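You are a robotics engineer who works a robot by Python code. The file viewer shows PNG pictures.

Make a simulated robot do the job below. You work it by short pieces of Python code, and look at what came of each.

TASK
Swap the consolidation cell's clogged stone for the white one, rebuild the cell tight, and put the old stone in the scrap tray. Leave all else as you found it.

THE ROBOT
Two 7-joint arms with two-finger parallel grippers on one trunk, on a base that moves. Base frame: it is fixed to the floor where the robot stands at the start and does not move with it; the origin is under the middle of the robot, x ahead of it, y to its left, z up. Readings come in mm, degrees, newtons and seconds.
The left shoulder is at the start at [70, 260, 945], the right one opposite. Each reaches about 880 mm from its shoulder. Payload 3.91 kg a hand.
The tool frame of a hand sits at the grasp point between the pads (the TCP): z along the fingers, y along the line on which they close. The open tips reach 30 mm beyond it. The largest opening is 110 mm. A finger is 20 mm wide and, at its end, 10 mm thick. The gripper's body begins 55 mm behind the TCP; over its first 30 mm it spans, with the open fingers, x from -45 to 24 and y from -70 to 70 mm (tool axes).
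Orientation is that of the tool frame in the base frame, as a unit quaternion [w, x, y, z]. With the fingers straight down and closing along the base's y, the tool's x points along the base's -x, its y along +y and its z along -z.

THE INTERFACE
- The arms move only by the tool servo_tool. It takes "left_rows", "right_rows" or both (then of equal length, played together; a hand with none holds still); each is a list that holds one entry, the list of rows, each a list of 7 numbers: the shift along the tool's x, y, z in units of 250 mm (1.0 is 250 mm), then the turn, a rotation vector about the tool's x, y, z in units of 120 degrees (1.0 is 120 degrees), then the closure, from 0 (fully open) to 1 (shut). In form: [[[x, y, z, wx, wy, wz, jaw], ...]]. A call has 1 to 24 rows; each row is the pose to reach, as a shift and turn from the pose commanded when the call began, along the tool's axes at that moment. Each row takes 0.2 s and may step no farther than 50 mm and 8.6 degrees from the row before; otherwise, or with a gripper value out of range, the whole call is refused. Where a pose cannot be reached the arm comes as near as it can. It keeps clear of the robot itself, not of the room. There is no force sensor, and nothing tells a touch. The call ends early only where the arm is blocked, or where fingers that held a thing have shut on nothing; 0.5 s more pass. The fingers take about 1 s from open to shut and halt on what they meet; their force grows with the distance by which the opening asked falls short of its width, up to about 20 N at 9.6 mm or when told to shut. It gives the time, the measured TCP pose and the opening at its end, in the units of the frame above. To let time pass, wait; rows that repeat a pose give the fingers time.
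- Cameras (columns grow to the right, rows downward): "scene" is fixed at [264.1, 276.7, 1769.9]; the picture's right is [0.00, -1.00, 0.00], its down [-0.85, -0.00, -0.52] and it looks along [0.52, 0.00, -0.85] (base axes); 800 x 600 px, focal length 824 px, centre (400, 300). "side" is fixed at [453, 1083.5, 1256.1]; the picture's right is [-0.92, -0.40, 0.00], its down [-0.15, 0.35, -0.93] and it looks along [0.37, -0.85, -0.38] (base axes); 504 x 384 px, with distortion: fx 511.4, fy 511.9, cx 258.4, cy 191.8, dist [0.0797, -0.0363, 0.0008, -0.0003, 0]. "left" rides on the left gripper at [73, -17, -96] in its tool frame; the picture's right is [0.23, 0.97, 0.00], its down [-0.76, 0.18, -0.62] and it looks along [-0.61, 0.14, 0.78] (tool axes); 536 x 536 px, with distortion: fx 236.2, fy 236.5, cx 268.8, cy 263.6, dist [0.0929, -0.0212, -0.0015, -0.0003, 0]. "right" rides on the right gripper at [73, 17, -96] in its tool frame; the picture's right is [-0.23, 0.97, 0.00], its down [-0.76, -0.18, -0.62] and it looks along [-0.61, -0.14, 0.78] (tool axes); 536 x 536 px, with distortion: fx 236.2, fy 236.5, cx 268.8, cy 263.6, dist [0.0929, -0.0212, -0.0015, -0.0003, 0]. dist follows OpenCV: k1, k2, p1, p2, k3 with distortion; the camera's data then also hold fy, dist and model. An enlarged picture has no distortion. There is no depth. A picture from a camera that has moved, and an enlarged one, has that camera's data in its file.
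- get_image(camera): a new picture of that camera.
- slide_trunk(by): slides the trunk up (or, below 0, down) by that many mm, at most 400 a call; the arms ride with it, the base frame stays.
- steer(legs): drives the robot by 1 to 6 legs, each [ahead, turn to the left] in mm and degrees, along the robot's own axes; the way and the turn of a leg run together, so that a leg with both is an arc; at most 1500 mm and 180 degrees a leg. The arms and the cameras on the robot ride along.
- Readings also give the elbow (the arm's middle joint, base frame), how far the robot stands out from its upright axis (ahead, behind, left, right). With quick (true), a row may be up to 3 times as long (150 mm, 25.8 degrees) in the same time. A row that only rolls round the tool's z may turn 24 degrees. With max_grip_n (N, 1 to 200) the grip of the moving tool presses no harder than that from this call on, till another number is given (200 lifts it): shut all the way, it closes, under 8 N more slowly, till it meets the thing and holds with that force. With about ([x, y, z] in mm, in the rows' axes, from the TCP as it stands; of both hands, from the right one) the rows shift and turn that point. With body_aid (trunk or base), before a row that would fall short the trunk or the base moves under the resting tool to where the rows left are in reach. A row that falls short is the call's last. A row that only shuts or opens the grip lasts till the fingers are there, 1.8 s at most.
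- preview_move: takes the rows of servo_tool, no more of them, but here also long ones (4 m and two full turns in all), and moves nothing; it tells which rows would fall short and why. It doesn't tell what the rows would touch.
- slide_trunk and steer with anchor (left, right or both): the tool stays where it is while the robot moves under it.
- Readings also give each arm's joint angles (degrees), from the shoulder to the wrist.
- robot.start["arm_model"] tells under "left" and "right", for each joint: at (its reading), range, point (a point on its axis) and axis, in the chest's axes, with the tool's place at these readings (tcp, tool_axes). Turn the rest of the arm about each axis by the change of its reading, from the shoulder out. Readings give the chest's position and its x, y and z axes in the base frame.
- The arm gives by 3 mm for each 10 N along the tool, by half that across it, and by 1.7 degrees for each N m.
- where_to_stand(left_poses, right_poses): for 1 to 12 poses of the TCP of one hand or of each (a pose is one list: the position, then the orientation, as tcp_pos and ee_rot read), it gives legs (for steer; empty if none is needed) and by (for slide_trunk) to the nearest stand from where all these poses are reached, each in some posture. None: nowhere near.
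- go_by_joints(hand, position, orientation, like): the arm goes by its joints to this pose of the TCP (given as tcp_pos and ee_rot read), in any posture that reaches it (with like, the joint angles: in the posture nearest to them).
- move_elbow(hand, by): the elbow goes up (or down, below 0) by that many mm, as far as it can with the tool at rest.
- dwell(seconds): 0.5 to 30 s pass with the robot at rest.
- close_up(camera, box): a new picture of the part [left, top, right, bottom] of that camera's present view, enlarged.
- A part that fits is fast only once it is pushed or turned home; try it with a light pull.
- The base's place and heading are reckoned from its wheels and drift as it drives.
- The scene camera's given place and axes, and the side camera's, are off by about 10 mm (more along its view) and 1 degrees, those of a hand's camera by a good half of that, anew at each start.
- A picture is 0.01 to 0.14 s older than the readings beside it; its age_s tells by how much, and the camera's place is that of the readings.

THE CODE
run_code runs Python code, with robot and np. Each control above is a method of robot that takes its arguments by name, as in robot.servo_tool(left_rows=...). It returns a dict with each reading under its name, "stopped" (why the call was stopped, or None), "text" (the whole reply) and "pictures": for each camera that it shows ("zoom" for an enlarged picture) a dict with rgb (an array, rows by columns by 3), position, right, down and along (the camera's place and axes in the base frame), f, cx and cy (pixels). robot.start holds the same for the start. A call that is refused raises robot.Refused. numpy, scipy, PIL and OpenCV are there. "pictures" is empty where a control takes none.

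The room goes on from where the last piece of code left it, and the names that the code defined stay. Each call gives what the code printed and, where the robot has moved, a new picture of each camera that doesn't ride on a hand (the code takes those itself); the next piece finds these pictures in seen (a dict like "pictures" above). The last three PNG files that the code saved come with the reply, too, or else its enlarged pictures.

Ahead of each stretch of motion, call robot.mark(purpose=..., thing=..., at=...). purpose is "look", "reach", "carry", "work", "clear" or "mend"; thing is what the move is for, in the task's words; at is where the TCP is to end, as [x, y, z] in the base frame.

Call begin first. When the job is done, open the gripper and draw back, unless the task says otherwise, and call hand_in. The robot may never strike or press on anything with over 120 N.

Request:
begin()

```text
The code runs in /workdir/runs/start0.
time: 0.0
left_tcp_pos: [346.2, 451.2, 1042.7]
left_ee_rot: [0.0, -0.001, 1.0, 0.0]
left_gripper_width: 110.0
left_joint angles: [1.4, 146.7, 14.6, 106.5, -81.3, 57.9, 118.4]
left_elbow: [92.5, 460.2, 1265.7]
right_tcp_pos: [315.4, 25.7, 1028.4]
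right_ee_rot: [0.0, -0.001, 1.0, 0.0]
right_gripper_width: 110.0
right_joint angles: [144.1, -0.8, -82.0, 99.5, -83.6, 54.1, -162.4]
right_elbow: [286.3, -225.3, 1251.8]
trunk travel left (down, up): [-455.0, 485.0]
robot x, y, heading: [0.1, 0.6, -0.3]
stands out: [399.0, 284.0, 540.0, 323.0]
chest position: [0.2, -0.5, 945.5]
chest axes: [[1.0, 0.0, -0.0001], [0.0, 1.0, -0.0002], [0.0001, 0.0002, 1.0]]
at 0 s; pictures: scene, side
```

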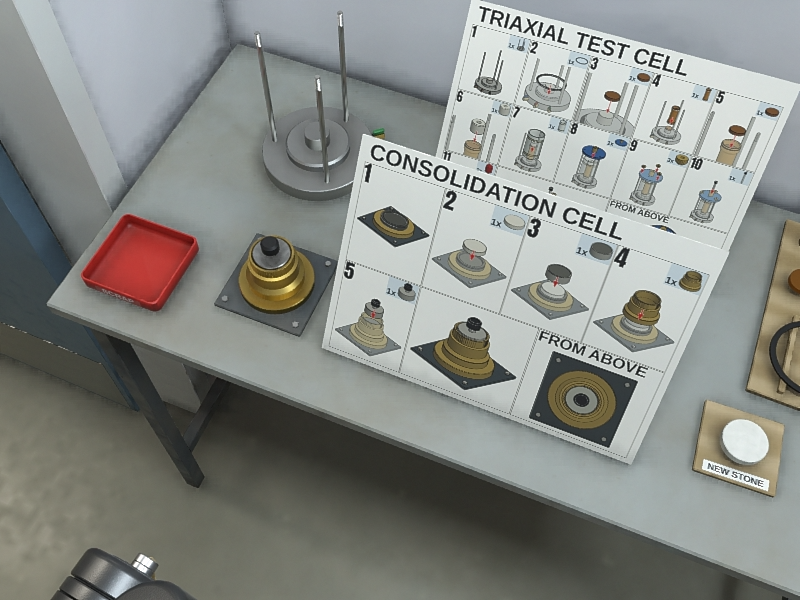

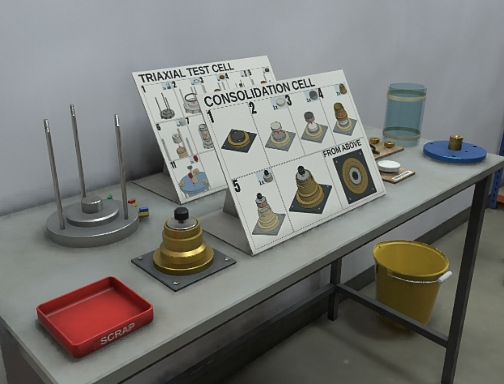

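```python
import cv2, json
from PIL import Image
def save(p,name):
    Image.fromarray(p['rgb']).save(name)
def zoom(cam,box,name=None):
    r=robot.close_up(camera=cam,box=box)
    p=r['pictures']['zoom']
    if name: save(p,name)
    return p
z1=zoom('scene',[320,130,540,295],'a.png')
z2=zoom('scene',[500,200,730,372],'b.png')
z3=zoom('scene',[315,250,535,415],'c.png')
print({k:v for k,v in z1.items() if k!='rgb'}, z1['rgb'].shape)
print(robot.start.keys())
print(robot.start['arm_model'])
```

```text
{'position': array([ 264.1,  276.7, 1769.9]), 'right': array([ 0.0049, -1.    ,  0.    ]), 'down': array([-0.8544, -0.0042, -0.5197]), 'along': array([ 0.5197,  0.0026, -0.8544]), 'f': 2997.2, 'cx': 290.9, 'cy': 618.2, 'age_s': 0.121} (600, 800, 3)
dict_keys(['stopped', 'text', 'time', 'left_tcp_pos', 'left_ee_rot', 'left_gripper_width', 'left_joint angles', 'left_elbow', 'right_tcp_pos', 'right_ee_rot', 'right_gripper_width', 'right_joint angles', 'right_elbow', 'trunk travel left (down, up)', 'robot x, y, heading', 'stands out', 'chest position', 'chest axes', 'pictures', 'arm_model'])
{'left': {'at': [1.45, 146.68, 14.58, 106.47, -81.25, 57.9, 118.44], 'range': [[-66.0, 170.0], [-23.0, 147.0], [-147.0, 147.0], [2.0, 144.0], [-84.0, 84.0], [-115.0, 115.0], [-172.0, 172.0]], 'point': [[69.9, 187.6, 0.1], [69.9, 260.0, 0.1], [67.5, 322.3, 95.0], [91.8, 461.3, 321.3], [315.5, 392.8, 328.8], [346.8, 450.6, 287.7], [346.8, 450.6, 232.7]], 'axis': [[0.0, -1.0, -0.0002], [0.9997, 0.0, 0.0254], [0.0212, -0.5492, -0.8354], [0.2651, 0.8088, -0.525], [-0.2529, -0.4671, -0.8473], [-0.8793, 0.4762, -0.0001], [-0.0002, -0.0002, 1.0]], 'slides': [False, False, False, False, False, False, False], 'tcp': [346.9, 450.6, 97.7], 'tool_axes': [[-1.0, 0.0, -0.0002], [0.0, 1.0, 0.0002], [0.0002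, 0.0002, -1.0]]}, 'right': {'at': [144.1, -0.78, -82.05, 99.54, -83.62, 54.13, -162.35], 'range': [[-66.0, 170.0], [-23.0, 147.0], [-147.0, 147.0], [2.0, 144.0], [-84.0, 84.0], [-115.0, 115.0], [-172.0, 172.0]], 'point': [[69.9, -188.0, 0.0], [69.9, -260.3, 0.0], [136.5, -258.8, 92.0], [288.0, -224.5, 308.7], [255.3, 7.1, 318.8], [315.2, 26.1, 273.4], [315.2, 26.2, 218.4]], 'axis': [[0.0, -1.0, -0.0002], [0.8101, 0.0001, -0.5863], [0.5863, 0.0134, 0.81], [-0.8012, -0.1384, 0.5822], [0.5583, 0.1774, 0.8105], [-0.3032, 0.9529, 0.0002], [0.0001, 0.0003, -1.0]], 'slides': [False, False, False, False, False, False, False], 'tcp': [315.2, 26.2, 83.4], 'tool_axes': [[-1.0, 0.0, -0.0001], [0.0, 1.0, 0.0003], [0.0001, 0.0003, -1.0]]}}
at 0 s; pictures: a.png, b.png, c.png
```

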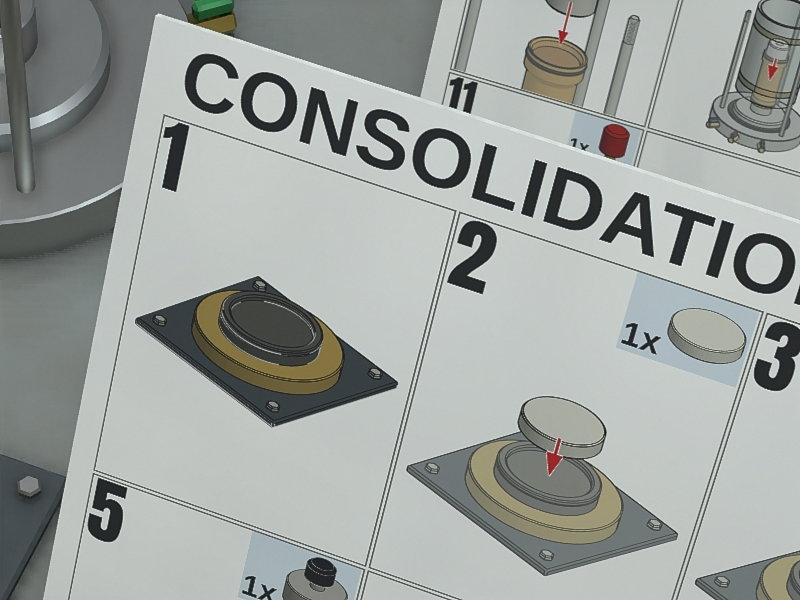

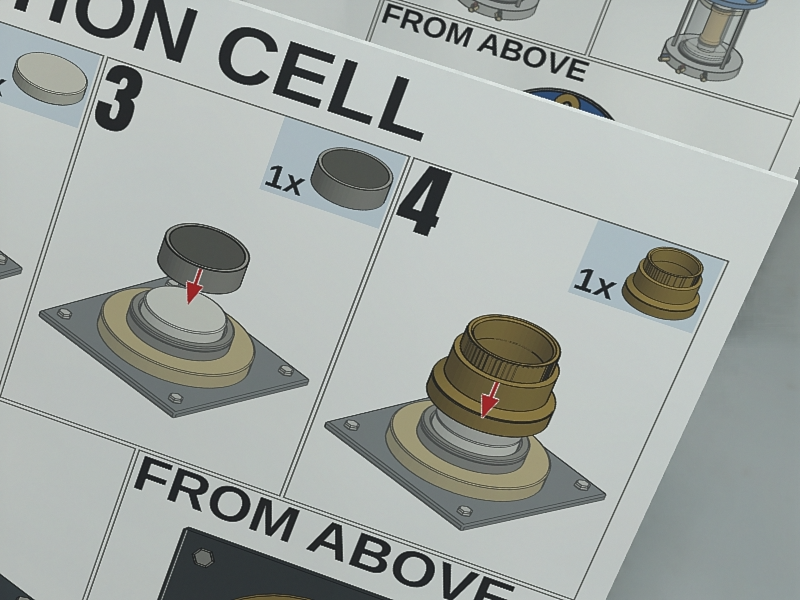

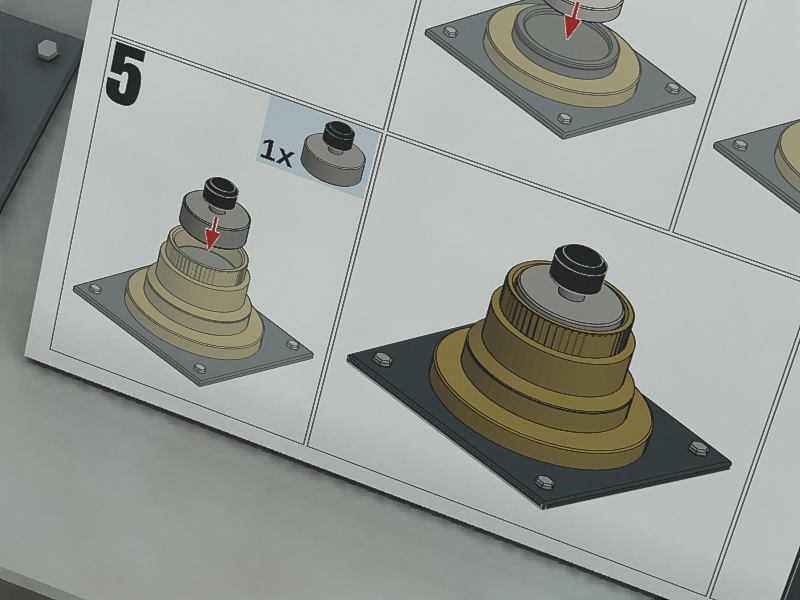

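```python
zc=zoom('scene',[205,225,345,340],'a.png')
zs=zoom('side',[125,195,245,295],'b.png')
zn=zoom('scene',[670,395,800,500],'c.png')
for z in (zc,zs,zn): print({k:v for k,v in z.items() if k!='rgb'}, z['rgb'].shape)
for z in seen.values(): print({k:v for k,v in z.items() if k!='rgb'}, z['rgb'].shape)
```

```text
{'position': array([ 264.1,  276.7, 1769.9]), 'right': array([ 0.0049, -1.    ,  0.    ]), 'down': array([-0.8544, -0.0042, -0.5197]), 'along': array([ 0.5197,  0.0026, -0.8544]), 'f': 4300.4, 'cx': 1052.2, 'cy': 391.3, 'age_s': 0.121} (600, 800, 3)
{'position': array([ 453. , 1083.5, 1256.1]), 'right': array([-0.9181, -0.3963,  0.    ]), 'down': array([-0.149 ,  0.3452, -0.9266]), 'along': array([ 0.3672, -0.8508, -0.376 ]), 'f': 1966.8, 'cx': 532.6, 'cy': -12.2, 'age_s': 0.113} (383, 504, 3)
{'position': array([ 264.1,  276.7, 1769.9]), 'right': array([ 0.0049, -1.    ,  0.    ]), 'down': array([-0.8544, -0.0042, -0.5197]), 'along': array([ 0.5197,  0.0026, -0.8544]), 'f': 4710.0, 'cx': -1485.7, 'cy': -542.9, 'age_s': 0.121} (600, 800, 3)
{'position': array([ 264.1,  276.7, 1769.9]), 'right': array([ 0.0049, -1.    ,  0.    ]), 'down': array([-0.8544, -0.0042, -0.5197]), 'along': array([ 0.5197,  0.0026, -0.8544]), 'f': 824.2, 'cx': 400.0, 'cy': 300.0, 'age_s': 0.121} (600, 800, 3)
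{'position': array([ 453. , 1083.5, 1256.1]), 'right': array([-0.9181, -0.3963,  0.    ]), 'down': array([-0.149 ,  0.3452, -0.9266]), 'along': array([ 0.3672, -0.8508, -0.376 ]), 'f': 511.4, 'cx': 258.4, 'cy': 191.8, 'fy': 511.9, 'dist': array([ 0.0797, -0.0363,  0.0008, -0.0003,  0.    ]), 'model': 'radial', 'age_s': 0.113} (384, 504, 3)
at 0 s; pictures: a.png, b.png, c.png
```

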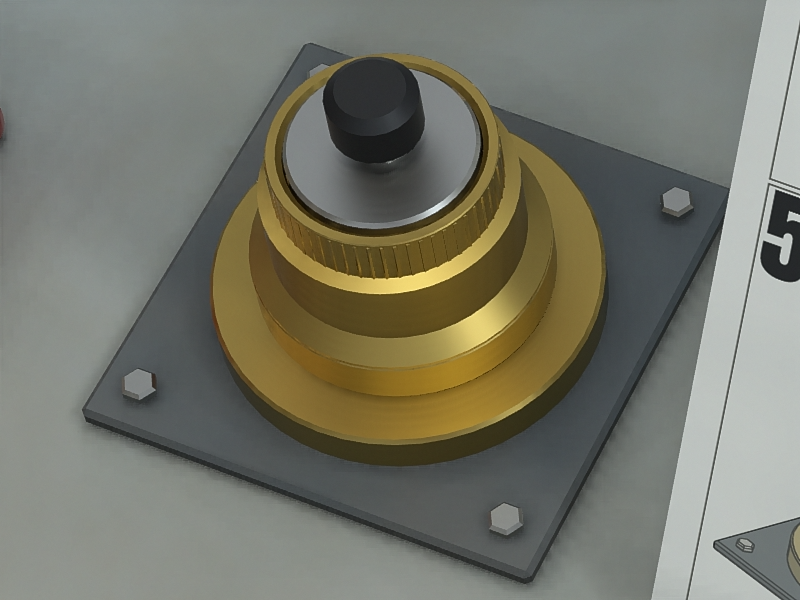

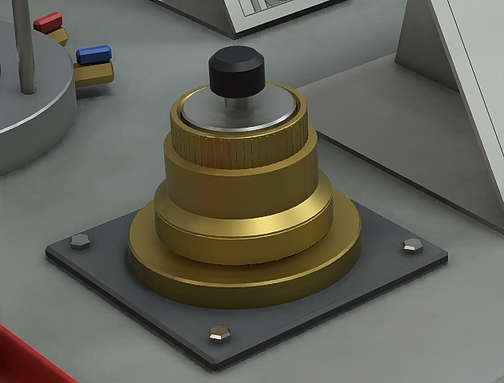

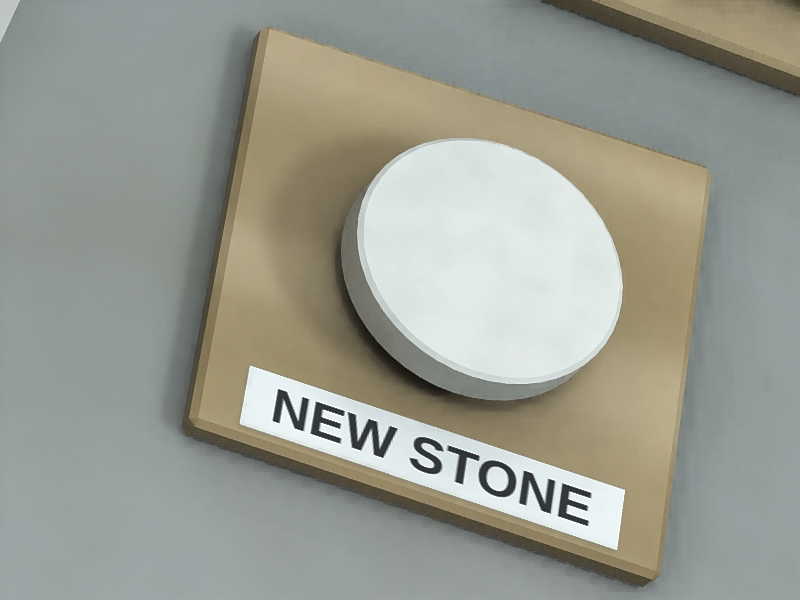

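```python
from scipy.spatial.transform import Rotation as Rot
from scipy.optimize import least_squares
np.set_printoptions(precision=1,suppress=True,linewidth=160)
def ray(p,u,v):
    if 'dist' in p and p['dist'] is not None:
        K=np.array([[p['f'],0,p['cx']],[0,p.get('fy',p['f']),p['cy']],[0,0,1.]])
        x,y=cv2.undistortPoints(np.array([[[u,v]]],float),K,np.array(p['dist'],float))[0,0]
    else:
        x=(u-p['cx'])/p['f']; y=(v-p['cy'])/p['f']
    d=x*np.array(p['right'])+y*np.array(p['down'])+np.array(p['along'])
    return np.array(p['position'],float),d/np.linalg.norm(d)
def proj(p,P):
    P=np.atleast_2d(np.array(P,float))-np.array(p['position'])
    X=np.stack([P@p['right'],P@p['down'],P@p['along']],1)
    x=X[:,0]/X[:,2];y=X[:,1]/X[:,2]
    if 'dist' in p and p['dist'] is not None:
        k1,k2,p1,p2,k3=p['dist']; r2=x*x+y*y; k=1+k1*r2+k2*r2**2+k3*r2**3
        x,y=x*k+2*p1*x*y+p2*(r2+2*x*x), y*k+p1*(r2+2*y*y)+2*p2*x*y
    return np.stack([x*p['f']+p['cx'],y*p.get('fy',p['f'])+p['cy']],1)
def tri(*obs):
    A=np.zeros((3,3));b=np.zeros(3);R=[]
    for p,u,v in obs:
        o,d=ray(p,u,v);M=np.eye(3)-np.outer(d,d);A+=M;b+=M@o;R.append((M,o))
    X=np.linalg.solve(A,b)
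    return X,[round(float(np.linalg.norm(M@(X-o))),1) for M,o in R]
def onz(p,u,v,z):
    o,d=ray(p,u,v);return o+d*(z-o[2])/d[2]
print('knob top',tri((zc,372,89),(zs,237,54)))
for a,b in [((139,382),(220,332)),((506,517),(412,243)),((677,200),None),((321,72),(80,239))]:
    if b: print('bolt',tri((zc,*a),(zs,*b)))
for a,b in [((84,410),(216,364)),((531,576),(448,254)),((305,44),(46,248))]:
    print('plate',tri((zc,*a),(zs,*b)))
S0=seen['scene'];D0=seen['side']
print('stone',tri((S0,745,440),(D0,389,164)))
print('tray corner',tri((S0,81,277),(D0,72,346)))
zs2=zoom('side',[350,130,450,205],'a.png')
zt=zoom('scene',[40,195,220,330],'b.png')
zt2=zoom('side',[20,260,180,382],'c.png')
```

```text
knob top (array([863.9, 443.6, 922. ]), [0.4, 0.4])
bolt (array([835.2, 512.6, 833.7]), [0.0, 0.0])
bolt (array([797.4, 416.4, 832.4]), [0.5, 0.5])
bolt (array([929.9, 474.5, 835.7]), [0.8, 0.8])
plate (array([829.1, 526.7, 829. ]), [0.4, 0.4])
plate (array([783.5, 409.8, 826.7]), [0.4, 0.4])
plate (array([943. , 480.8, 831.2]), [0.2, 0.2])
stone (array([ 631.3, -130.4,  848.6]), [0.8, 0.8])
tray corner (array([859.3, 704.6, 849.2]), [1.3, 1.3])
at 0 s; pictures: a.png, b.png, c.png
```

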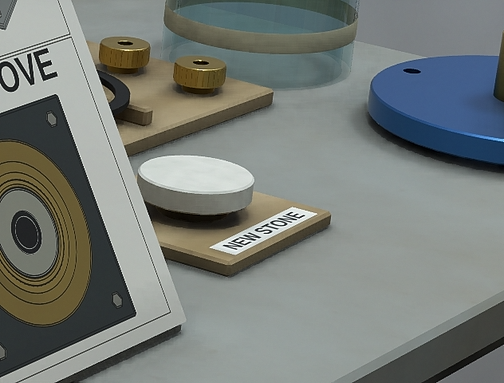

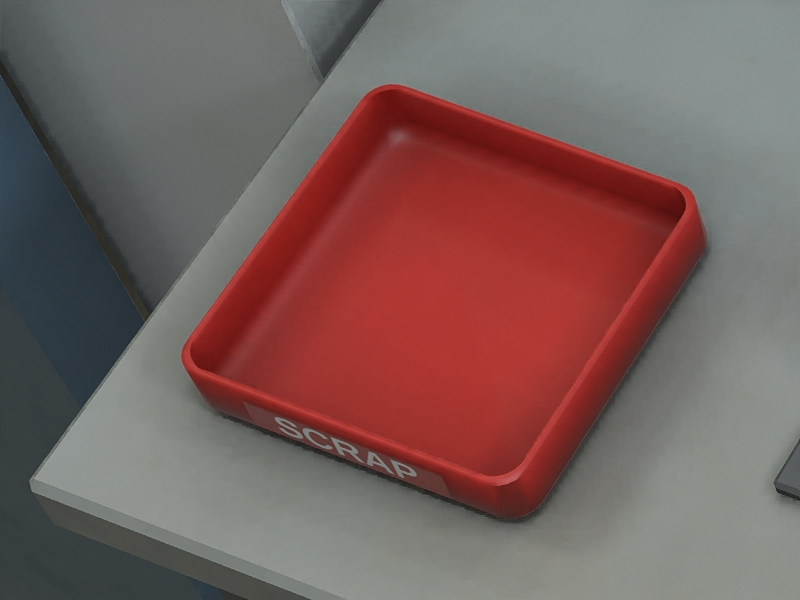

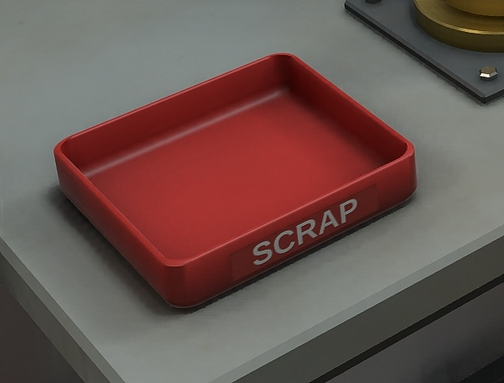

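```python
print('stone top',tri((zn,491,259),(zs2,196,175)))
print('stone board corners',tri((zn,186,424),(zs2,228,266)),tri((zn,658,573),(zs2,330,212)))
print('board tl',tri((S0,363,134),(D0,196,82)),'tr',tri((S0,729,252),(D0,342,69)))
print('board bl',tri((S0,322,348),(D0,253,255)),'br',tri((S0,631,464),(D0,386,194)))
zt_=824
for n,uv in dict(c0=(47,304),e1=(400,440),e2=(800,592),back=(238,43),back2=(800,212),tri=(318,160),tray=(141,268)).items(): print(n,onz(S0,*uv,zt_))
print('leg foot',onz(S0,196,485,0))
for uv in [(186,358),(385,85),(695,190),(510,485)]: print('tray rim',onz(zt,*uv,850))
print('tray c',tri((zt,186,358),(zt2,168,265)),tri((zt,510,485),(zt2,413,150)))
print('rod top',tri((S0,318,78),(D0,117,115)),tri((S0,258,33),(D0,46,120)),tri((S0,340,12),(D0,72,105)))
def overlay(p,circles=(),pts=(),name='a.png',s=1):
    im=p['rgb'].copy()
    if s!=1: im=cv2.resize(im,None,fx=s,fy=s,interpolation=cv2.INTER_CUBIC)
    t=np.linspace(0,2*np.pi,90)
    for (x,y,z,r) in circles:
        q=(proj(p,np.stack([x+r*np.cos(t),y+r*np.sin(t),z+0*t],1))+.5)*s-.5
        for a in q: cv2.circle(im,(int(round(a[0])),int(round(a[1]))),1,(0,255,0),-1)
    for P in pts:
        a=(proj(p,P)[0]+.5)*s-.5;cv2.drawMarker(im,(int(a[0]),int(a[1])),(255,0,255),cv2.MARKER_CROSS,10,1)
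    Image.fromarray(im).save(name)
def fitc(obs,x0):
    def res(x):
        r=[]
        for p,uvs in obs:
            t=np.linspace(0,2*np.pi,1441)
            q=proj(p,np.stack([x[0]+x[3]*np.cos(t),x[1]+x[3]*np.sin(t),x[2]+0*t],1))
            for uv in uvs:
                P=onz(p,*uv,x[2]); sg=np.sign(np.hypot(P[0]-x[0],P[1]-x[1])-x[3])
                r.append(sg*np.min(np.linalg.norm(q-uv,axis=1)))
        return r
    s=least_squares(res,x0,diff_step=1e-4);return s.x,np.round(np.sqrt(np.mean(s.fun**2)),2)
print('collar top',fitc([(zc,[(264,150),(501,150),(383,247),(400,54),(300,219),(470,214)]),(zs,[(170,108),(306,108),(238,138)])],[863,444,898,30]))
print('cap top',fitc([(zc,[(284,148),(481,146),(383,229)]),(zs,[(181,106),(296,106),(238,131)])],[863,444,898,25]))
print('collar mid top',fitc([(zc,[(257,188),(521,185),(390,294)]),(zs,[(163,141),(317,140),(240,175)])],[863,444,880,33]))
print('collar skirt top',fitc([(zc,[(249,250),(555,245),(400,371)]),(zs,[(154,200),(333,198),(243,240)])],[863,444,860,40]))
print('base top',fitc([(zc,[(211,285),(606,275),(410,445)]),(zs,[(129,232),(362,230),(245,286)])],[863,444,840,52]))
```

```text
stone top (array([ 632. , -132.2,  847. ]), [0.4, 0.4])
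stone board corners (array([604. , -70.1, 826.3]), [0.2, 0.2]) (array([ 571.5, -160.4,  827.6]), [0.5, 0.5])
board tl (array([ 891.7,  321.9, 1097.8]), [5.8, 5.8]) tr (array([ 742.6,  -55.4, 1079.3]), [0.2, 0.2])
board bl (array([765.6, 380.2, 826.9]), [1.0, 1.0]) br (array([611.3,   1.2, 822.3]), [0.1, 0.1])
c0 [830.9 752.3 824. ]
e1 [640.  278.6 824. ]
e2 [ 463.9 -164.3  824. ]
back [1336.8  550.6  824. ]
back2 [ 990.2 -294.3  824. ]
tri [1084.3  403.6  824. ]
tray [889.2 636.1 824. ]
leg foot [859.6 730.9   0. ]
tray rim [859.6 702.9 850. ]
tray rim [962.  661.4 850. ]
tray rim [922.  558.8 850. ]
tray rim [815.8 598.9 850. ]
tray c (array([860. , 703.1, 850. ]), [0.3, 0.3]) (array([817.6, 599.7, 848.3]), [0.7, 0.7])
rod top (array([1021.9,  380.9, 1046.1]), [1.1, 1.1]) (array([1099.7,  461.5, 1047.7]), [1.4, 1.4]) (array([1138.8,  358.4, 1048.4]), [1.6, 1.6])
collar top (array([864.3, 444. , 896.9,  28.9]), np.float64(1.74))
cap top (array([863.9, 444.2, 898.2,  24.2]), np.float64(0.22))
collar mid top (array([863.8, 444.6, 882.4,  32.8]), np.float64(0.4))
collar skirt top (array([863.7, 444.8, 855.9,  38.7]), np.float64(0.68))
base top (array([862.9, 444.9, 841.3,  50.6]), np.float64(0.63))
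at 0 s; pictures: none, as the robot has not moved
```

```python
rl=robot.get_image(camera='left'); rr=robot.get_image(camera='right')
print(rl['text']); print(rl.keys())
L0=rl['pictures']['left'];R0=rr['pictures']['right']
print({k:v for k,v in L0.items() if k!='rgb'})
save(L0,'a.png');save(R0,'b.png')
zb=zoom('scene',[510,320,690,455],'c.png')
```

```text
taken
dict_keys(['stopped', 'text', 'taken', 'pictures'])
{'position': array([ 276.9,  433. , 1138.9]), 'right': array([-0.2,  1. , -0. ]), 'down': array([0.8, 0.2, 0.6]), 'along': array([ 0.6,  0.1, -0.8]), 'f': 236.2, 'cx': 268.8, 'cy': 263.6, 'fy': 236.5, 'dist': array([ 0.1, -0. , -0. , -0. ,  0. ]), 'model': 'radial', 'age_s': 0.109}
at 0 s; pictures: a.png, b.png, c.png
```

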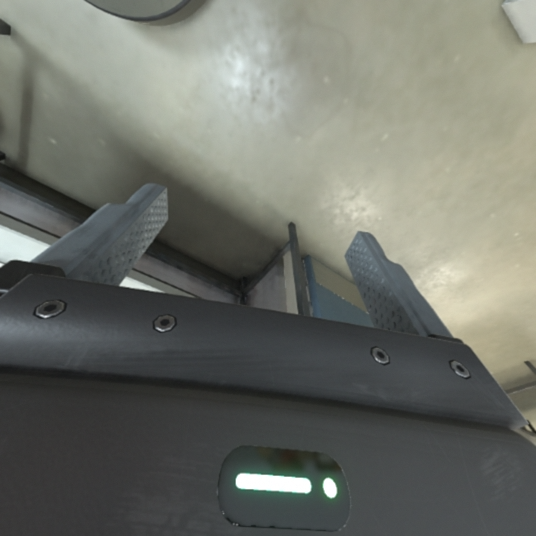

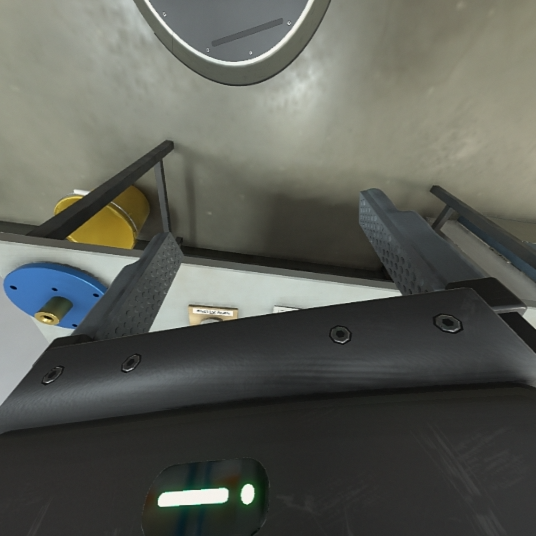

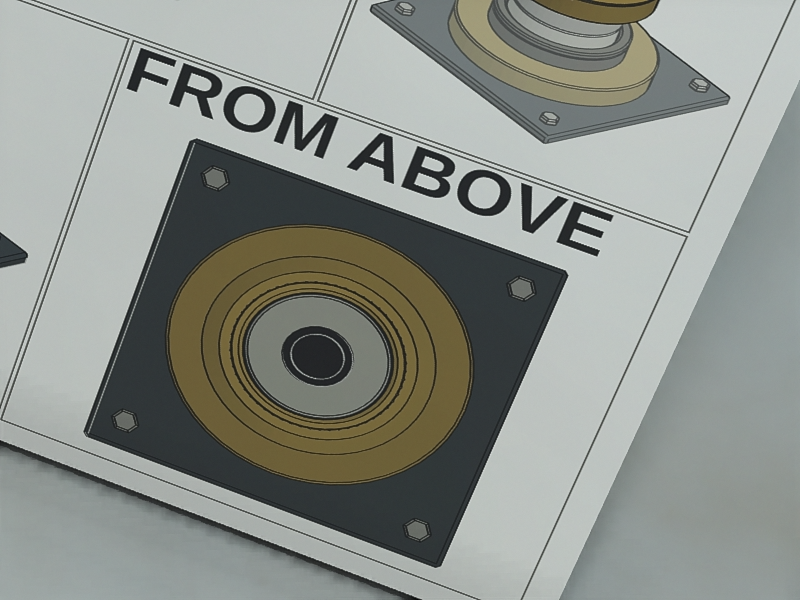

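```python
zoom('scene',[350,190,450,265],'a.png');zoom('scene',[505,235,625,325],'b.png');zoom('scene',[590,262,710,352],'c.png')
```

```text
at 0 s; pictures: a.png, b.png, c.png
```

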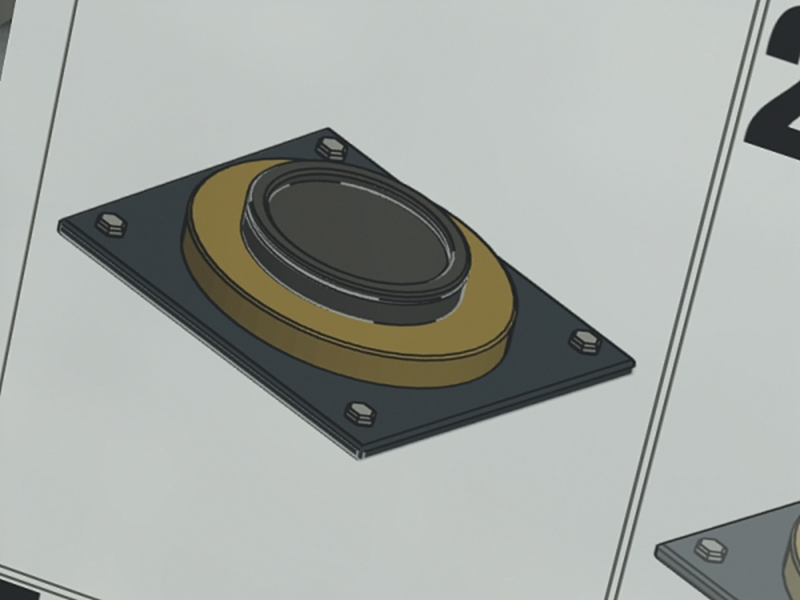

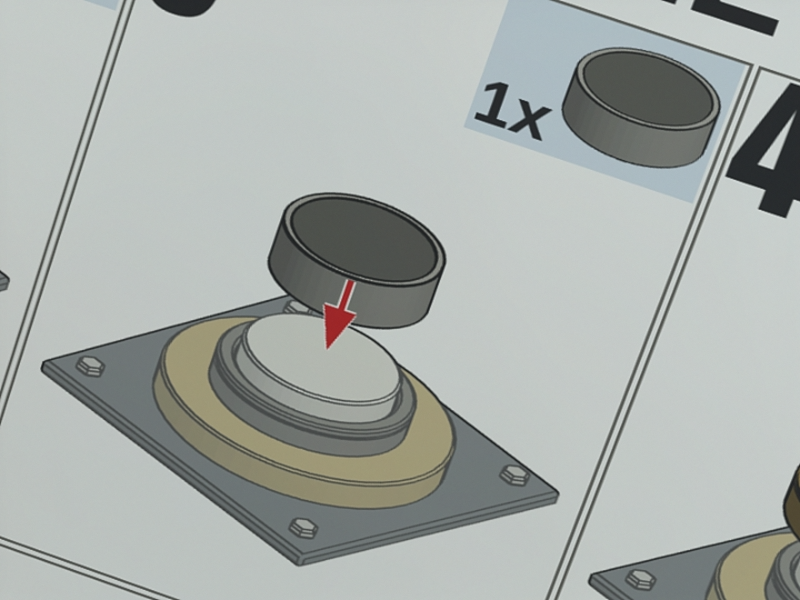

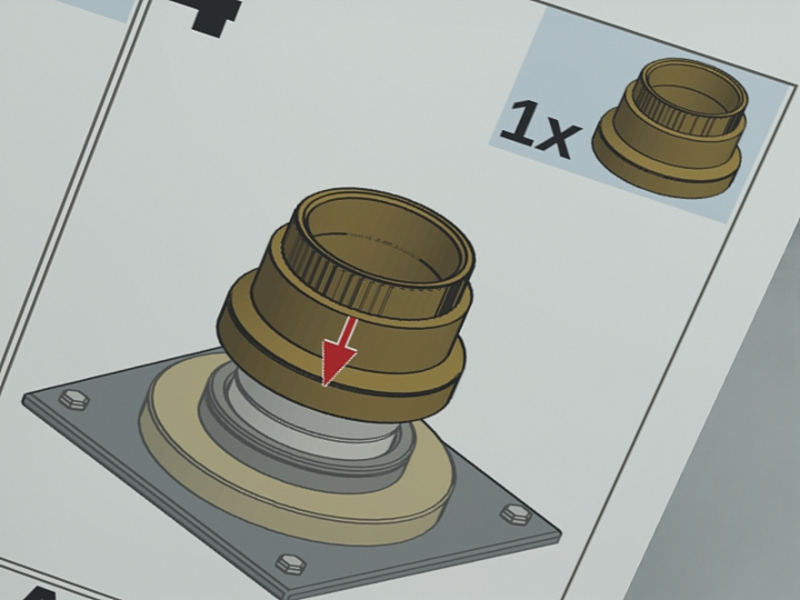

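```python
AM=robot.start['arm_model']
def fk(h,q):
    m=AM[h];R=np.eye(3);t=np.zeros(3);pts=[];axs=[]
    for i in range(7):
        a=np.array(m['axis'][i]);a=a/np.linalg.norm(a);p=np.array(m['point'][i])
        pts.append(R@p+t);axs.append(R@a)
        th=np.radians(q[i]-m['at'][i]);K=np.array([[0,-a[2],a[1]],[a[2],0,-a[0]],[-a[1],a[0],0]])
        Ri=np.eye(3)+np.sin(th)*K+(1-np.cos(th))*K@K
        t=R@(p-Ri@p)+t;R=R@Ri
    return R@np.array(m['tcp'])+t,R@np.array(m['tool_axes']).T,np.array(pts),np.array(axs)
for h in ('left','right'):
    p,R,pts,axs=fk(h,np.zeros(7));print(p,R,pts,axs,sep='\n')
def Rdown(yaw): # yaw 0: camera toward -x
    return Rot.from_euler('z',yaw,degrees=True).as_matrix()@np.diag([-1.,1,-1])
def quat(R):
    x,y,z,w=Rot.from_matrix(R).as_quat();return [float(w),float(x),float(y),float(z)]
def mat(q): return Rot.from_quat([q[1],q[2],q[3],q[0]]).as_matrix()
def ik(h,P,R,q0,it=120,wc=0.3):
    rg=np.array(AM[h]['range']);mid=rg.mean(1);hw=(rg[:,1]-rg[:,0])/2;q=np.array(q0,float)
    for k in range(it):
        p,Rc,pts,axs=fk(h,q)
        e=np.r_[(P-p)/300,Rot.from_matrix(R@Rc.T).as_rotvec()]
        J=np.vstack([np.cross(axs,p-pts).T/300,axs.T])
        Ji=J.T@np.linalg.inv(J@J.T+1e-4*np.eye(6))
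        g=-((q-mid)/hw)**5/np.radians(hw)*wc*(k<it-10)
        dq=Ji@e+(np.eye(7)-Ji@J)@g
        n=np.abs(dq).max()
        if n>0.25:dq*=0.25/n
        q=np.clip(q+np.degrees(dq),rg[:,0],rg[:,1])
    return q,np.linalg.norm(e)*300,np.min(hw-np.abs(q-mid)),pts[3]
rng=np.random.default_rng(0)
for P in [(500,200,-50),(500,200,-200),(450,200,-350),(500,100,-200)]:
    print(P)
    q,e,m,el=ik('left',np.array(P),Rdown(0),AM['left']['at']);print(' from start',q,round(e,1),round(m,1),el)
    q,e,m,el=ik('left',np.array(P),Rdown(0),[50,50,-40,80,0,0,0]);print(' alt',q,round(e,1),round(m,1),el)
```

```text
[  70.1  260.1 -877.9]
[[-1.  0.  0.]
 [ 0.  1.  0.]
 [-0.  0. -1.]]
[[  69.9  187.6    0.1]
 [  69.9  260.     0.1]
 [  69.9  260.1 -113.4]
 [ 101.   260.1 -378.3]
 [  70.   260.1 -610.3]
 [  70.   260.1 -687.9]
 [  70.   260.1 -742.9]]
[[ 0. -1. -0.]
 [ 1.  0.  0.]
 [-0. -0.  1.]
 [-0. -1. -0.]
 [ 1. -0.  0.]
 [-0. -1. -0.]
 [-0. -0.  1.]]
[  70.  -260.3 -878. ]
[[-1. -0.  0.]
 [-0.  1.  0.]
 [-0.  0. -1.]]
[[  69.9 -188.     0. ]
 [  69.9 -260.3   -0. ]
 [  69.9 -260.3 -113.6]
 [ 101.  -260.3 -378.4]
 [  70.  -260.3 -610.5]
 [  70.  -260.2 -688. ]
 [  70.  -260.3 -743. ]]
[[ 0. -1. -0.]
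 [-1. -0. -0.]
 [ 0.  0. -1.]
 [ 0. -1. -0.]
 [-1. -0. -0.]
 [ 0. -1. -0.]
 [ 0.  0. -1.]]
(500, 200, -50)
 from start [-48.5 147.   66.8 104.  -77.1  35.  165.3] 59.2 0.0 [326.4 442.2 212.6]
 alt [ 135.9   22.9 -121.   104.3  -69.4   37.7  166.6] 0.0 5.4 [331.  383.  246.9]
(500, 200, -200)
 from start [-66.  147.   65.8 110.2 -70.6  15.4 171.4] 46.9 0.0 [378.8 442.4 124.4]
 alt [ 116.1   25.9 -118.   110.1  -67.1   16.5  171.8] 0.0 0.2 [392.8 400.5 142.1]
(450, 200, -350)
 from start [-66.  147.   47.9 118.3 -51.4  -4.6 172. ] 118.8 0.0 [379.7 446.8 115.3]
 alt [  92.7   28.2 -113.5  114.4  -68.7   -6.7  172. ] 12.6 0.0 [417.  413.8   4.9]
(500, 100, -200)
 from start [-66.  147.   75.1 108.1 -74.8  13.7 172. ] 134.7 0.0 [378.  440.9 128.4]
 alt [  44.5  -13.3  -16.1  113.6    2.2 -115.    19.9] 277.0 0.0 [ 348.1  164.8 -240.1]
at 0 s; pictures: none, as the robot has not moved
```

```python
TH=np.radians(-21.9);EF=np.array([np.cos(TH),np.sin(TH),0]);EL=np.array([-np.sin(TH),np.cos(TH),0])
def fl(P): P=np.array(P,float);return np.array([P@EF,P@EL,P[2]])
def xy(f,l,z): return f*EF+l*EL+np.array([0,0,z])
for uv in [(0,356),(135,410),(190,408)]: print('floor',fl(onz(S0,*uv,0)))
for uv in [(310,255),(355,285),(243,278),(140,20),(292,224)]: print('floorL',fl(onz(L0,*uv,0)))
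for uv in [(237,85),(140,10),(328,5)]: print('base',onz(R0,*uv,150))
print('leg R',fl(onz(R0,170,143,0)))
C=np.array([863.8,444.5,0]);N=np.array([632,-132.2,0])
def test(h,P,yaw,st):
    f,l,hd,zc_=st;B=xy(f,l,zc_);Rb=Rot.from_euler('z',hd,degrees=True).as_matrix()
    s=1
    return ik(h,Rb.T@(P-B),Rdown(yaw-hd),[40,10,-20,60,0,-90,0],it=60)
for st in [(120,560,-22,1300),(120,600,-22,1300),(150,560,-22,1300),(150,520,-10,1300),(150,480,0,1300),(150,520,-10,1345),(120,520,-5,1300)]:
    print(st,xy(st[0],st[1],0))
    for h,P,yaw in [('left',C+[0,0,880],-22),('left',C+[0,0,1000],-22),('left',xy(587,918,880),-22),('left',xy(740,900,880),-22),('right',N+[0,0,865],-22),('right',C+[0,0,880],0),('right',C+[0,0,950],0),('right',xy(470,400,920),-22)]:
        q,e,m,el=test(h,P,yaw,st);print('  ',h,q,round(e,1),round(m,1),el)
zoom('left',[268,0,536,400],'a.png')
```

```text
floor [ 627.7 1596.1    0. ]
floor [ 629.  1219.2    0. ]
floor [ 681.7 1103.3    0. ]
floorL [ 643.2 1190.3    0. ]
floorL [ 659.5 1592.4    0. ]
floorL [1032.5  959.1    0. ]
floorL [255.8 105.5   0. ]
floorL [542.1 971.8   0. ]
base [264.4 -65.4 150. ]
base [  62.2 -272.9  150. ]
base [165.5 226.2 150. ]
leg R [ 514.5 -242.6    0. ]
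(120, 560, -22, 1300) [320.2 474.8   0. ]
   left [  21.6    0.1  -17.8   95.9   14.4 -115.     3.7] 14.2 0.0 [ 236.8  251.5 -340.8]
   left [  31.6   -1.8  -14.6  107.9    8.  -115.     8.2] 150.3 0.0 [ 293.5  240.7 -306.2]
   left [  13.6    6.7    8.5  105.6    8.7 -115.   -17.4] 33.2 0.0 [ 188.1  308.6 -357.5]
   left [  36.1    5.1    6.1   69.8    1.9 -106.1   -9.7] 0.0 8.9 [ 316.6  297.  -286.2]
   right [  22.6    9.6   19.4   87.4    2.8 -111.9  -24.2] 0.0 3.1 [ 239.6 -333.9 -331.6]
   right [ 40.5 -23.  -29.6  45.6 -14.6 -95.3  34.6] 117.6 0.0 [ 312.8  -98.3 -242.8]
   right [  41.3  -23.   -35.9   56.5   11.9 -107.5   13.4] 124.8 0.0 [ 314.2  -95.7 -239.5]
   right [   8.8    9.5  -33.6  131.4   18.2 -115.    19.5] 124.2 0.0 [ 152.8 -306.2 -367.7]
(120, 600, -22, 1300) [335.1 511.9   0. ]
   left [  23.    -1.8  -23.    93.8   16.3 -115.     7.3] 10.0 0.0 [ 243.6  236.  -336.7]
   left [  32.4   -4.3  -19.2  105.6    8.9 -115.    12.6] 142.3 0.0 [ 296.4  221.8 -302.2]
   left [  13.1    5.8    2.3  107.1   10.  -115.   -12.2] 36.4 0.0 [ 185.5  299.7 -359.4]
   left [  35.6    2.8    1.8   71.1    4.4 -106.7   -7.3] 0.0 8.3 [ 314.9  279.8 -289.3]
   right [  24.4   11.8   24.2   83.3    0.  -110.3  -26.8] 0.0 4.7 [ 247.8 -350.2 -323.2]
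   right [  35.6  -23.   -32.7   56.2    0.1 -100.    19.6] 59.2 0.0 [ 290.2  -97.  -262.6]
   right [  39.6  -23.   -39.5   63.5   21.  -111.2    4.6] 58.8 0.0 [ 305.5  -94.3 -247.2]
   right [   6.7   12.4  -27.7  133.3   20.  -115.    12.6] 126.2 0.0 [ 140.7 -327.4 -366.9]
(150, 560, -22, 1300) [348.  463.6   0. ]
   left [  17.7    1.1  -18.8  102.3   13.6 -115.     5.7] 27.8 0.0 [ 213.1  257.8 -351.6]
   left [  29.    -0.7  -16.4  115.1    9.  -115.     9.4] 177.4 0.0 [ 279.6  246.9 -316.2]
   left [   9.5    6.8    8.9  111.3    9.8 -115.   -18.3] 44.0 0.0 [ 161.8  310.  -364.9]
   left [  31.1    5.2    5.6   78.4    4.6 -110.   -11.8] 0.0 5.0 [ 291.1  297.6 -306.2]
   right [  18.4    9.3   20.3   93.8    4.8 -114.3  -26.5] 0.0 0.7 [ 214.6 -331.9 -343.6]
   right [ 34.2 -23.  -36.4  55.3  -1.3 -99.8  25.4] 101.8 0.0 [ 282.2  -95.5 -268.2]
   right [  38.   -23.   -43.1   62.8   20.4 -111.1    9.7] 103.1 0.0 [ 297.2  -92.9 -253.9]
   right [   8.    13.9  -40.1  136.2   22.3 -115.    23.5] 127.8 0.0 [ 144.6 -331.2 -365.4]
(150, 520, -10, 1300) [333.1 426.5   0. ]
   left [  24.3   -3.7  -25.3   91.1   16.6 -115.    -2.4] 3.9 0.0 [ 250.6  222.6 -331.7]
   left [  33.3   -6.3  -21.5  102.7    9.1 -115.     3.1] 132.1 0.0 [ 299.9  207.7 -297.5]
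   left [  19.     4.3    0.1   98.7    8.6 -115.   -21.1] 18.8 0.0 [ 222.2  288.6 -346.6]
   left [  42.    -0.7    0.4   59.3   -3.9 -101.3   -8.1] 0.0 13.7 [ 346.2  255.8 -260.3]
   right [   8.6    9.7   31.6  105.5    7.8 -115.   -27.6] 19.2 0.0 [ 151.2 -340.3 -362.2]
   right [  34.3  -23.   -34.2   60.5    8.5 -102.    23. ] 23.5 0.0 [ 283.6  -96.4 -267.6]
   right [  39.   -23.   -40.2   67.3   24.  -113.4   12.9] 18.2 0.0 [ 302.8  -94.  -249.5]
   right [  10.2   24.7  -51.7  142.2   34.3 -115.    38.1] 119.4 0.0 [ 149.9 -395.2 -345.8]
(150, 480, 0, 1300) [318.2 389.4   0. ]
   left [  29.5   -9.4  -27.3   80.1   16.  -111.1   -8.7] 0.0 3.9 [ 276.4  184.2 -309.4]
   left [  37.4  -10.9  -25.1   91.3   10.9 -115.    -4. ] 93.0 0.0 [ 316.7  176.1 -276. ]
   left [  27.5    0.4   -4.9   85.3    6.8 -112.9  -24.1] 0.0 2.1 [ 272.2  260.1 -321.2]
   left [ 57.6  -5.1  -4.6  27.9 -15.  -85.5  -0.3] 0.0 17.9 [ 404.6  224.1 -175.5]
   right [   1.1    8.4   40.2  113.4   11.3 -115.   -28.4] 32.3 0.0 [ 100.7 -335.5 -370.9]
   right [  34.8  -20.1  -32.    64.1   15.2 -103.9   22.3] 0.0 2.9 [ 291.  -114.9 -272.3]
   right [  39.4  -19.2  -36.6   71.1   24.1 -115.    17.6] 1.7 0.0 [ 312.3 -118.3 -255.5]
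   right [  11.5   30.1  -59.3  144.    39.2 -115.    51.4] 99.3 0.0 [ 151.2 -425.7 -331.9]
(150, 520, -10, 1345) [333.1 426.5   0. ]
   left [  21.8   -4.7  -23.5   85.5   14.8 -107.9   -2.6] 0.0 7.1 [ 236.3  216.8 -338.4]
   left [  29.    -5.2  -22.5   99.    10.4 -115.     2. ] 81.9 0.0 [ 277.3  214.1 -314.6]
   left [  16.9    3.3    1.    93.1    8.2 -110.3  -21.6] 0.0 4.7 [ 209.4  282.2 -352.4]
   left [ 42.    0.    0.9  51.1 -10.5 -93.1  -2.2] 0.0 21.9 [ 346.   260.8 -260.6]
   right [   7.1    8.1   31.8   99.6    9.  -110.1  -29. ] 0.0 4.9 [ 142.2 -329.7 -366.2]
   right [ 34.1 -23.  -30.5  52.9  -7.3 -94.   35.5] 18.2 0.0 [ 284.   -97.9 -268.3]
   right [  35.6  -23.   -36.6   63.4   15.6 -106.1   18. ] 22.6 0.0 [ 288.7  -95.4 -262.8]
   right [  -3.1   17.9  -37.7  134.7   22.5 -115.    32.6] 50.6 0.0 [  74.5 -358.1 -366.9]
(120, 520, -5, 1300) [305.3 437.7   0. ]
   left [  30.8   -9.9  -26.3   77.5   16.  -110.    -4.5] 0.0 5.0 [ 283.4  181.2 -303.8]
   left [  38.5  -11.1  -24.5   88.7   11.2 -115.     0.1] 84.5 0.0 [ 322.1  175.1 -270.8]
   left [  26.6    0.9   -5.6   86.9    8.3 -113.6  -20. ] 0.0 1.4 [ 267.2  263.  -324.3]
   left [ 56.5  -4.1  -3.7  30.3 -14.3 -86.8   2.8] 0.0 18.9 [ 401.8  230.8 -182.1]
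   right [   9.3   11.4   37.9  102.8    7.  -115.   -28.4] 14.2 0.0 [ 153.1 -354.  -358.4]
   right [  36.1  -20.7  -29.5   61.3   11.1 -102.4   19.6] 0.0 2.3 [ 297.3 -112.  -265.4]
   right [  40.6  -20.   -34.8   68.3   23.1 -113.8   12.3] 0.0 1.2 [ 316.6 -114.3 -248.9]
   right [   9.    28.2  -46.8  141.8   38.7 -115.    34.9] 117.1 0.0 [ 143.1 -417.9 -337.6]
at 0 s; pictures: a.png
```

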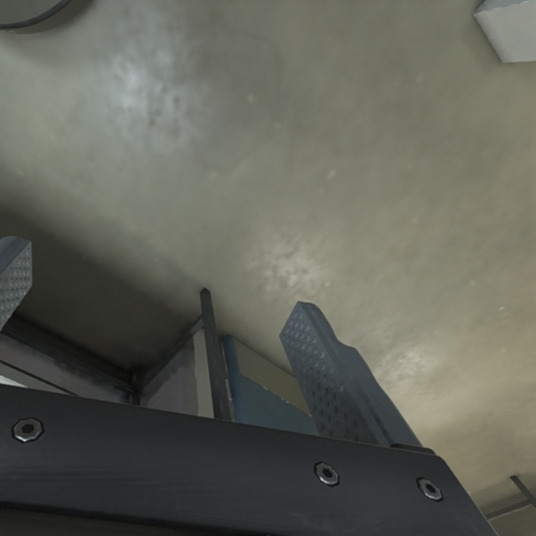

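```python
import time
t0=time.time()
poses=[('left',C+[0,0,875],-22),('left',C+[0,0,980],-22),('left',xy(587,915,870),-22),('left',xy(587,915,930),-22),('left',xy(730,880,900),-22),('right',N+[0,0,865],-22),('right',C+[0,0,875],10),('right',C+[0,0,940],10),('right',xy(490,400,910),-22),('right',xy(580,900,865),20)]
for zc_ in (1380,1420):
  for f in (100,140):
    for l,hd in [(520,0),(580,-5),(600,-12),(660,-12),(680,-22),(740,-22)]:
        st=(f,l,hd,zc_);o=[]
        for h,P,yaw in poses:
            q,e,m,el=test(h,P,yaw,st);o.append(m if e<1 else -e)
        print(st,np.array(o))
print(time.time()-t0)
zb1=zoom('side',[170,60,290,150],'a.png');zb2=zoom('side',[190,180,310,270],'b.png')
```

```text
(100, 520, 0, 1380) [   7.7    6.8   19.3   11.   -39.7   12.2    7.4    6.5    0.8 -186.7]
(100, 580, -5, 1380) [   7.2    5.6   17.6    7.1  -13.7   14.8    8.3    8.3    0.7 -160.3]
(100, 600, -12, 1380) [  10.9    1.8   14.4    3.9   18.1   17.2    5.     4.     0.3 -206.7]
(100, 660, -12, 1380) [   6.7    4.1   14.2    3.6   14.    20.7    9.7    8.6    0.2 -103.2]
(100, 680, -22, 1380) [  12.6   -3.8   11.1    0.4   19.4   26.9    4.2    3.3    0.4 -202.1]
(100, 740, -22, 1380) [  7.9   2.5  11.5   0.8  15.6  30.8   8.9   8.9   0.6 -71.3]
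(140, 520, 0, 1380) [   9.4    2.    17.1    6.7   -4.6   10.5    7.     7.3    2.4 -185.4]
(140, 580, -5, 1380) [   9.4    0.3   14.     3.5   14.8   12.6    8.8    7.5    2.3 -190.4]
(140, 600, -12, 1380) [  13.4  -15.3   11.6    0.9   18.    14.3    5.5    5.7    1.1 -208.7]
(140, 660, -12, 1380) [  9.1  -3.6  11.4   0.7  14.2  17.2  11.    4.9   1.2 -66.5]
(140, 680, -22, 1380) [  14.   -25.9    9.2  -10.4   14.8   21.5    5.5    5.8    0.3 -160.2]
(140, 740, -22, 1380) [ 10.   -9.3   9.5  -8.4  16.1  27.8  10.7   4.9   0.2 -40.3]
(100, 520, 0, 1420) [   8.     6.5   20.8   18.   -56.7   19.5    7.9    6.8    8.5 -191. ]
(100, 580, -5, 1420) [   8.2    6.8   19.7   14.   -30.3   22.2    9.3    8.     8.4 -155.6]
(100, 600, -12, 1420) [  11.5    8.5   21.7   10.8   13.9   24.7    5.4    4.3    7.9 -208. ]
(100, 660, -12, 1420) [   7.6    6.9   19.3   10.6   -1.    28.8   10.6    9.7    7.9 -168.3]
(100, 680, -22, 1420) [  12.5    6.    18.4    7.5   20.    36.7    4.8    3.6    7.9 -261.1]
(100, 740, -22, 1420) [   8.4    8.7   18.9    7.9   16.3   -8.2   10.     8.7    8.1 -112.2]
(140, 520, 0, 1420) [  10.3    8.7   20.9   13.6  -21.    17.9    7.9    6.9   10.1 -184.4]
(140, 580, -5, 1420) [   9.9    7.1   20.3   10.5   14.1   19.8    9.2    9.     9.9 -168.3]
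(140, 600, -12, 1420) [  13.     4.1   18.9    8.    19.    21.6    6.2    5.3    8.8 -203.8]
(140, 660, -12, 1420) [   9.1    6.1   18.8    7.8   15.2   24.8   11.1   11.5    8.8 -102.6]
(140, 680, -22, 1420) [  14.1    2.4   16.7    5.6   19.8   30.     6.2    5.4    8.  -198.2]
(140, 740, -22, 1420) [  9.7   5.1  17.    5.8  16.4  35.   10.9  11.    7.8 -51.1]
3.5032196044921875
at 0 s; pictures: a.png, b.png
```

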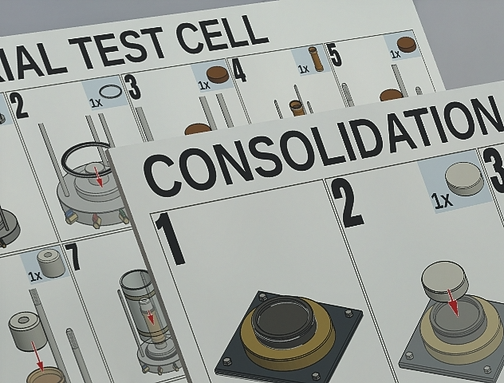

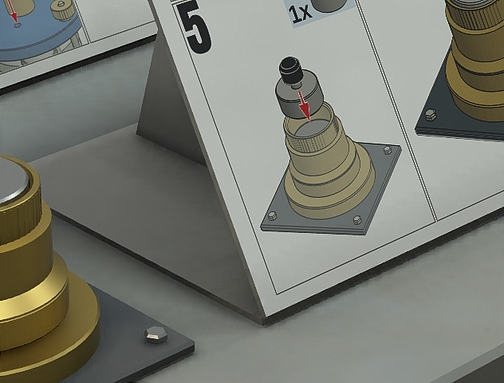

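```python
print('board tl',fl(tri((z1,156,14),(zb1,110,148))[0]),'bl',fl(tri((z3,25,356),(zb2,268,316))[0]))
ST=dict(robot.start)
def upd(r,show=True):
    global ST
    ST.update({k:v for k,v in r.items() if k!='pictures'})
    if show:
        print('t',r.get('time'),'stopped',r['stopped'])
        for h in ('left','right'):
            if h+'_tcp_pos' in r:
                R=mat(r[h+'_ee_rot']);e=Rot.from_matrix(R@np.diag([-1.,1,-1])).as_euler('xyz',degrees=True)
                print(' ',h,np.array(r[h+'_tcp_pos']),np.round(e,2).tolist(),'w',r[h+'_gripper_width'],np.array(r[h+'_joint angles']))
    return r
qL,e,m,el=ik('left',np.array([400,260,-455.]),Rdown(0),[10,10,-10,100,0,-100,0]);print(qL,e,m)
qR,e,m,el=ik('right',np.array([310,-300,-480.]),Rdown(0),[10,10,0,100,0,-100,0]);print(qR,e,m)
robot.mark(purpose='reach',thing='consolidation cell',at=[400,260,955])
r=upd(robot.slide_trunk(by=400))
if not r['stopped']:
    r=upd(robot.slide_trunk(by=65));print(r['text'])
    try:
        r=upd(robot.go_by_joints(hand='left',position=[400,260,955],orientation=quat(Rdown(0)),like=qL.tolist()))
    except robot.Refused as ex: print('refused',ex)
```

```text
board tl [ 714.5  633.1 1080.2] bl [567.6 637.9 828.1]
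[   2.4    8.4  -11.8  115.4   19.2 -115.    -5.6] 14.618570957998926 0.0
[ -12.5   13.7  -10.5  124.6   29.7 -112.2  -14.4] 3.2154197060932565e-13 2.766394726960158
t 5.3 stopped None
  left [ 346.4  450.7 1441.8] [0.0, 0.0, 0.11] w 110.0 [  1.5 146.5  14.6 106.7 -81.2  57.7 118.6]
  right [ 314.9   27.2 1426.8] [0.0, 0.0, 0.11] w 110.0 [ 144.    -0.8  -82.    99.7  -83.5   54.  -162.1]
t 6.7 stopped None
  left [ 348.   451.8 1506.6] [0.0, 0.0, 0.11] w 110.0 [  1.4 146.6  14.6 106.4 -81.3  57.8 118.4]
  right [ 315.7   27.8 1491.4] [0.0, 0.0, 0.11] w 110.0 [ 144.1   -0.7  -82.1   99.7  -83.4   54.1 -162.2]
time: 6.7
left_tcp_pos: [348.0, 451.8, 1506.6]
left_ee_rot: [0.0, -0.001, 1.0, 0.0]
left_gripper_width: 110.0
left_joint angles: [1.4, 146.6, 14.6, 106.4, -81.3, 57.8, 118.4]
left_elbow: [90.7, 461.7, 1731.1]
right_tcp_pos: [315.7, 27.8, 1491.4]
right_ee_rot: [0.0, -0.001, 1.0, 0.0]
right_gripper_width: 110.0
right_joint angles: [144.1, -0.7, -82.1, 99.7, -83.4, 54.1, -162.2]
right_elbow: [286.9, -223.3, 1718.7]
trunk travel left (down, up): [-920.0, 20.0]
robot x, y, heading: [0.1, 0.6, -0.3]
stands out: [400.0, 284.0, 541.0, 323.0]
chest position: [-0.1, 1.5, 1409.9]
chest axes: [[1.0, 0.0, -0.0004], [0.0, 1.0, -0.0005], [0.0004, 0.0005, 1.0]]
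t 10.7 stopped None
  left [401.  259.5 954.2] [-0.11, 0.0, 0.23] w 110.0 [  72.8   39.  -108.1  112.6  -67.6  -23.2  161.1]
  right [ 315.7   27.6 1491.8] [0.0, 0.0, 0.11] w 110.0 [ 144.    -0.8  -82.    99.7  -83.5   54.  -162.1]
at 11 s; pictures: scene, side
```

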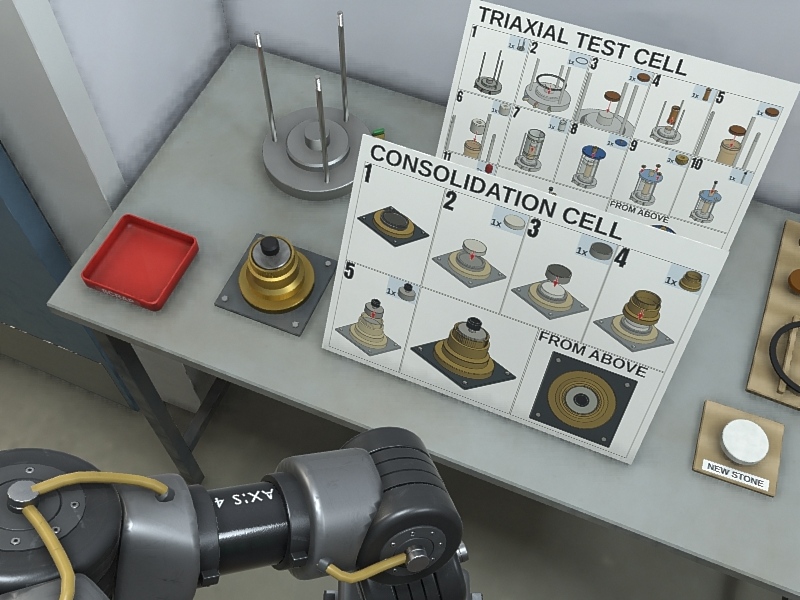

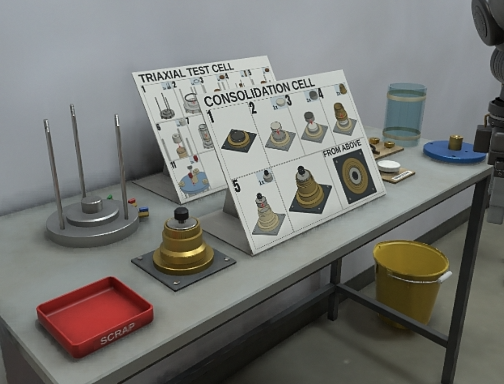

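```python
qL,eL,mL,el=ik('left',np.array([460,230,-485.]),Rdown(-10),[10,5,-10,100,0,-100,0],wc=0.02);print(qL,eL,mL)
qR,eR,mR,el=ik('right',np.array([320,-320,-515.]),Rdown(-10),[-5,5,5,110,0,-100,0],wc=0.02);print(qR,eR,mR)
if eL<1 and eR<1 and mL>5 and mR>5:
    try:
        robot.mark(purpose='reach',thing='consolidation cell',at=[460,230,925])
        r=upd(robot.go_by_joints(hand='left',position=[460,230,925],orientation=quat(Rdown(-10)),like=qL.tolist()))
        robot.mark(purpose='reach',thing='white stone',at=[320,-320,895])
        r=upd(robot.go_by_joints(hand='right',position=[320,-320,895],orientation=quat(Rdown(-10)),like=qR.tolist()))
        print(r['text'])
    except robot.Refused as ex: print('refused',ex)
```

```text
[   8.9    0.    -5.7  100.6    2.8 -109.5   -7. ] 2.7264810276965723e-13 5.502974366807152
[ -12.4   -0.1    9.2  117.4    7.  -105.3   -5.7] 6.94543642921922e-14 9.71960512581201
refused it found no way there; nothing moved
at 11 s; pictures: scene, side
```

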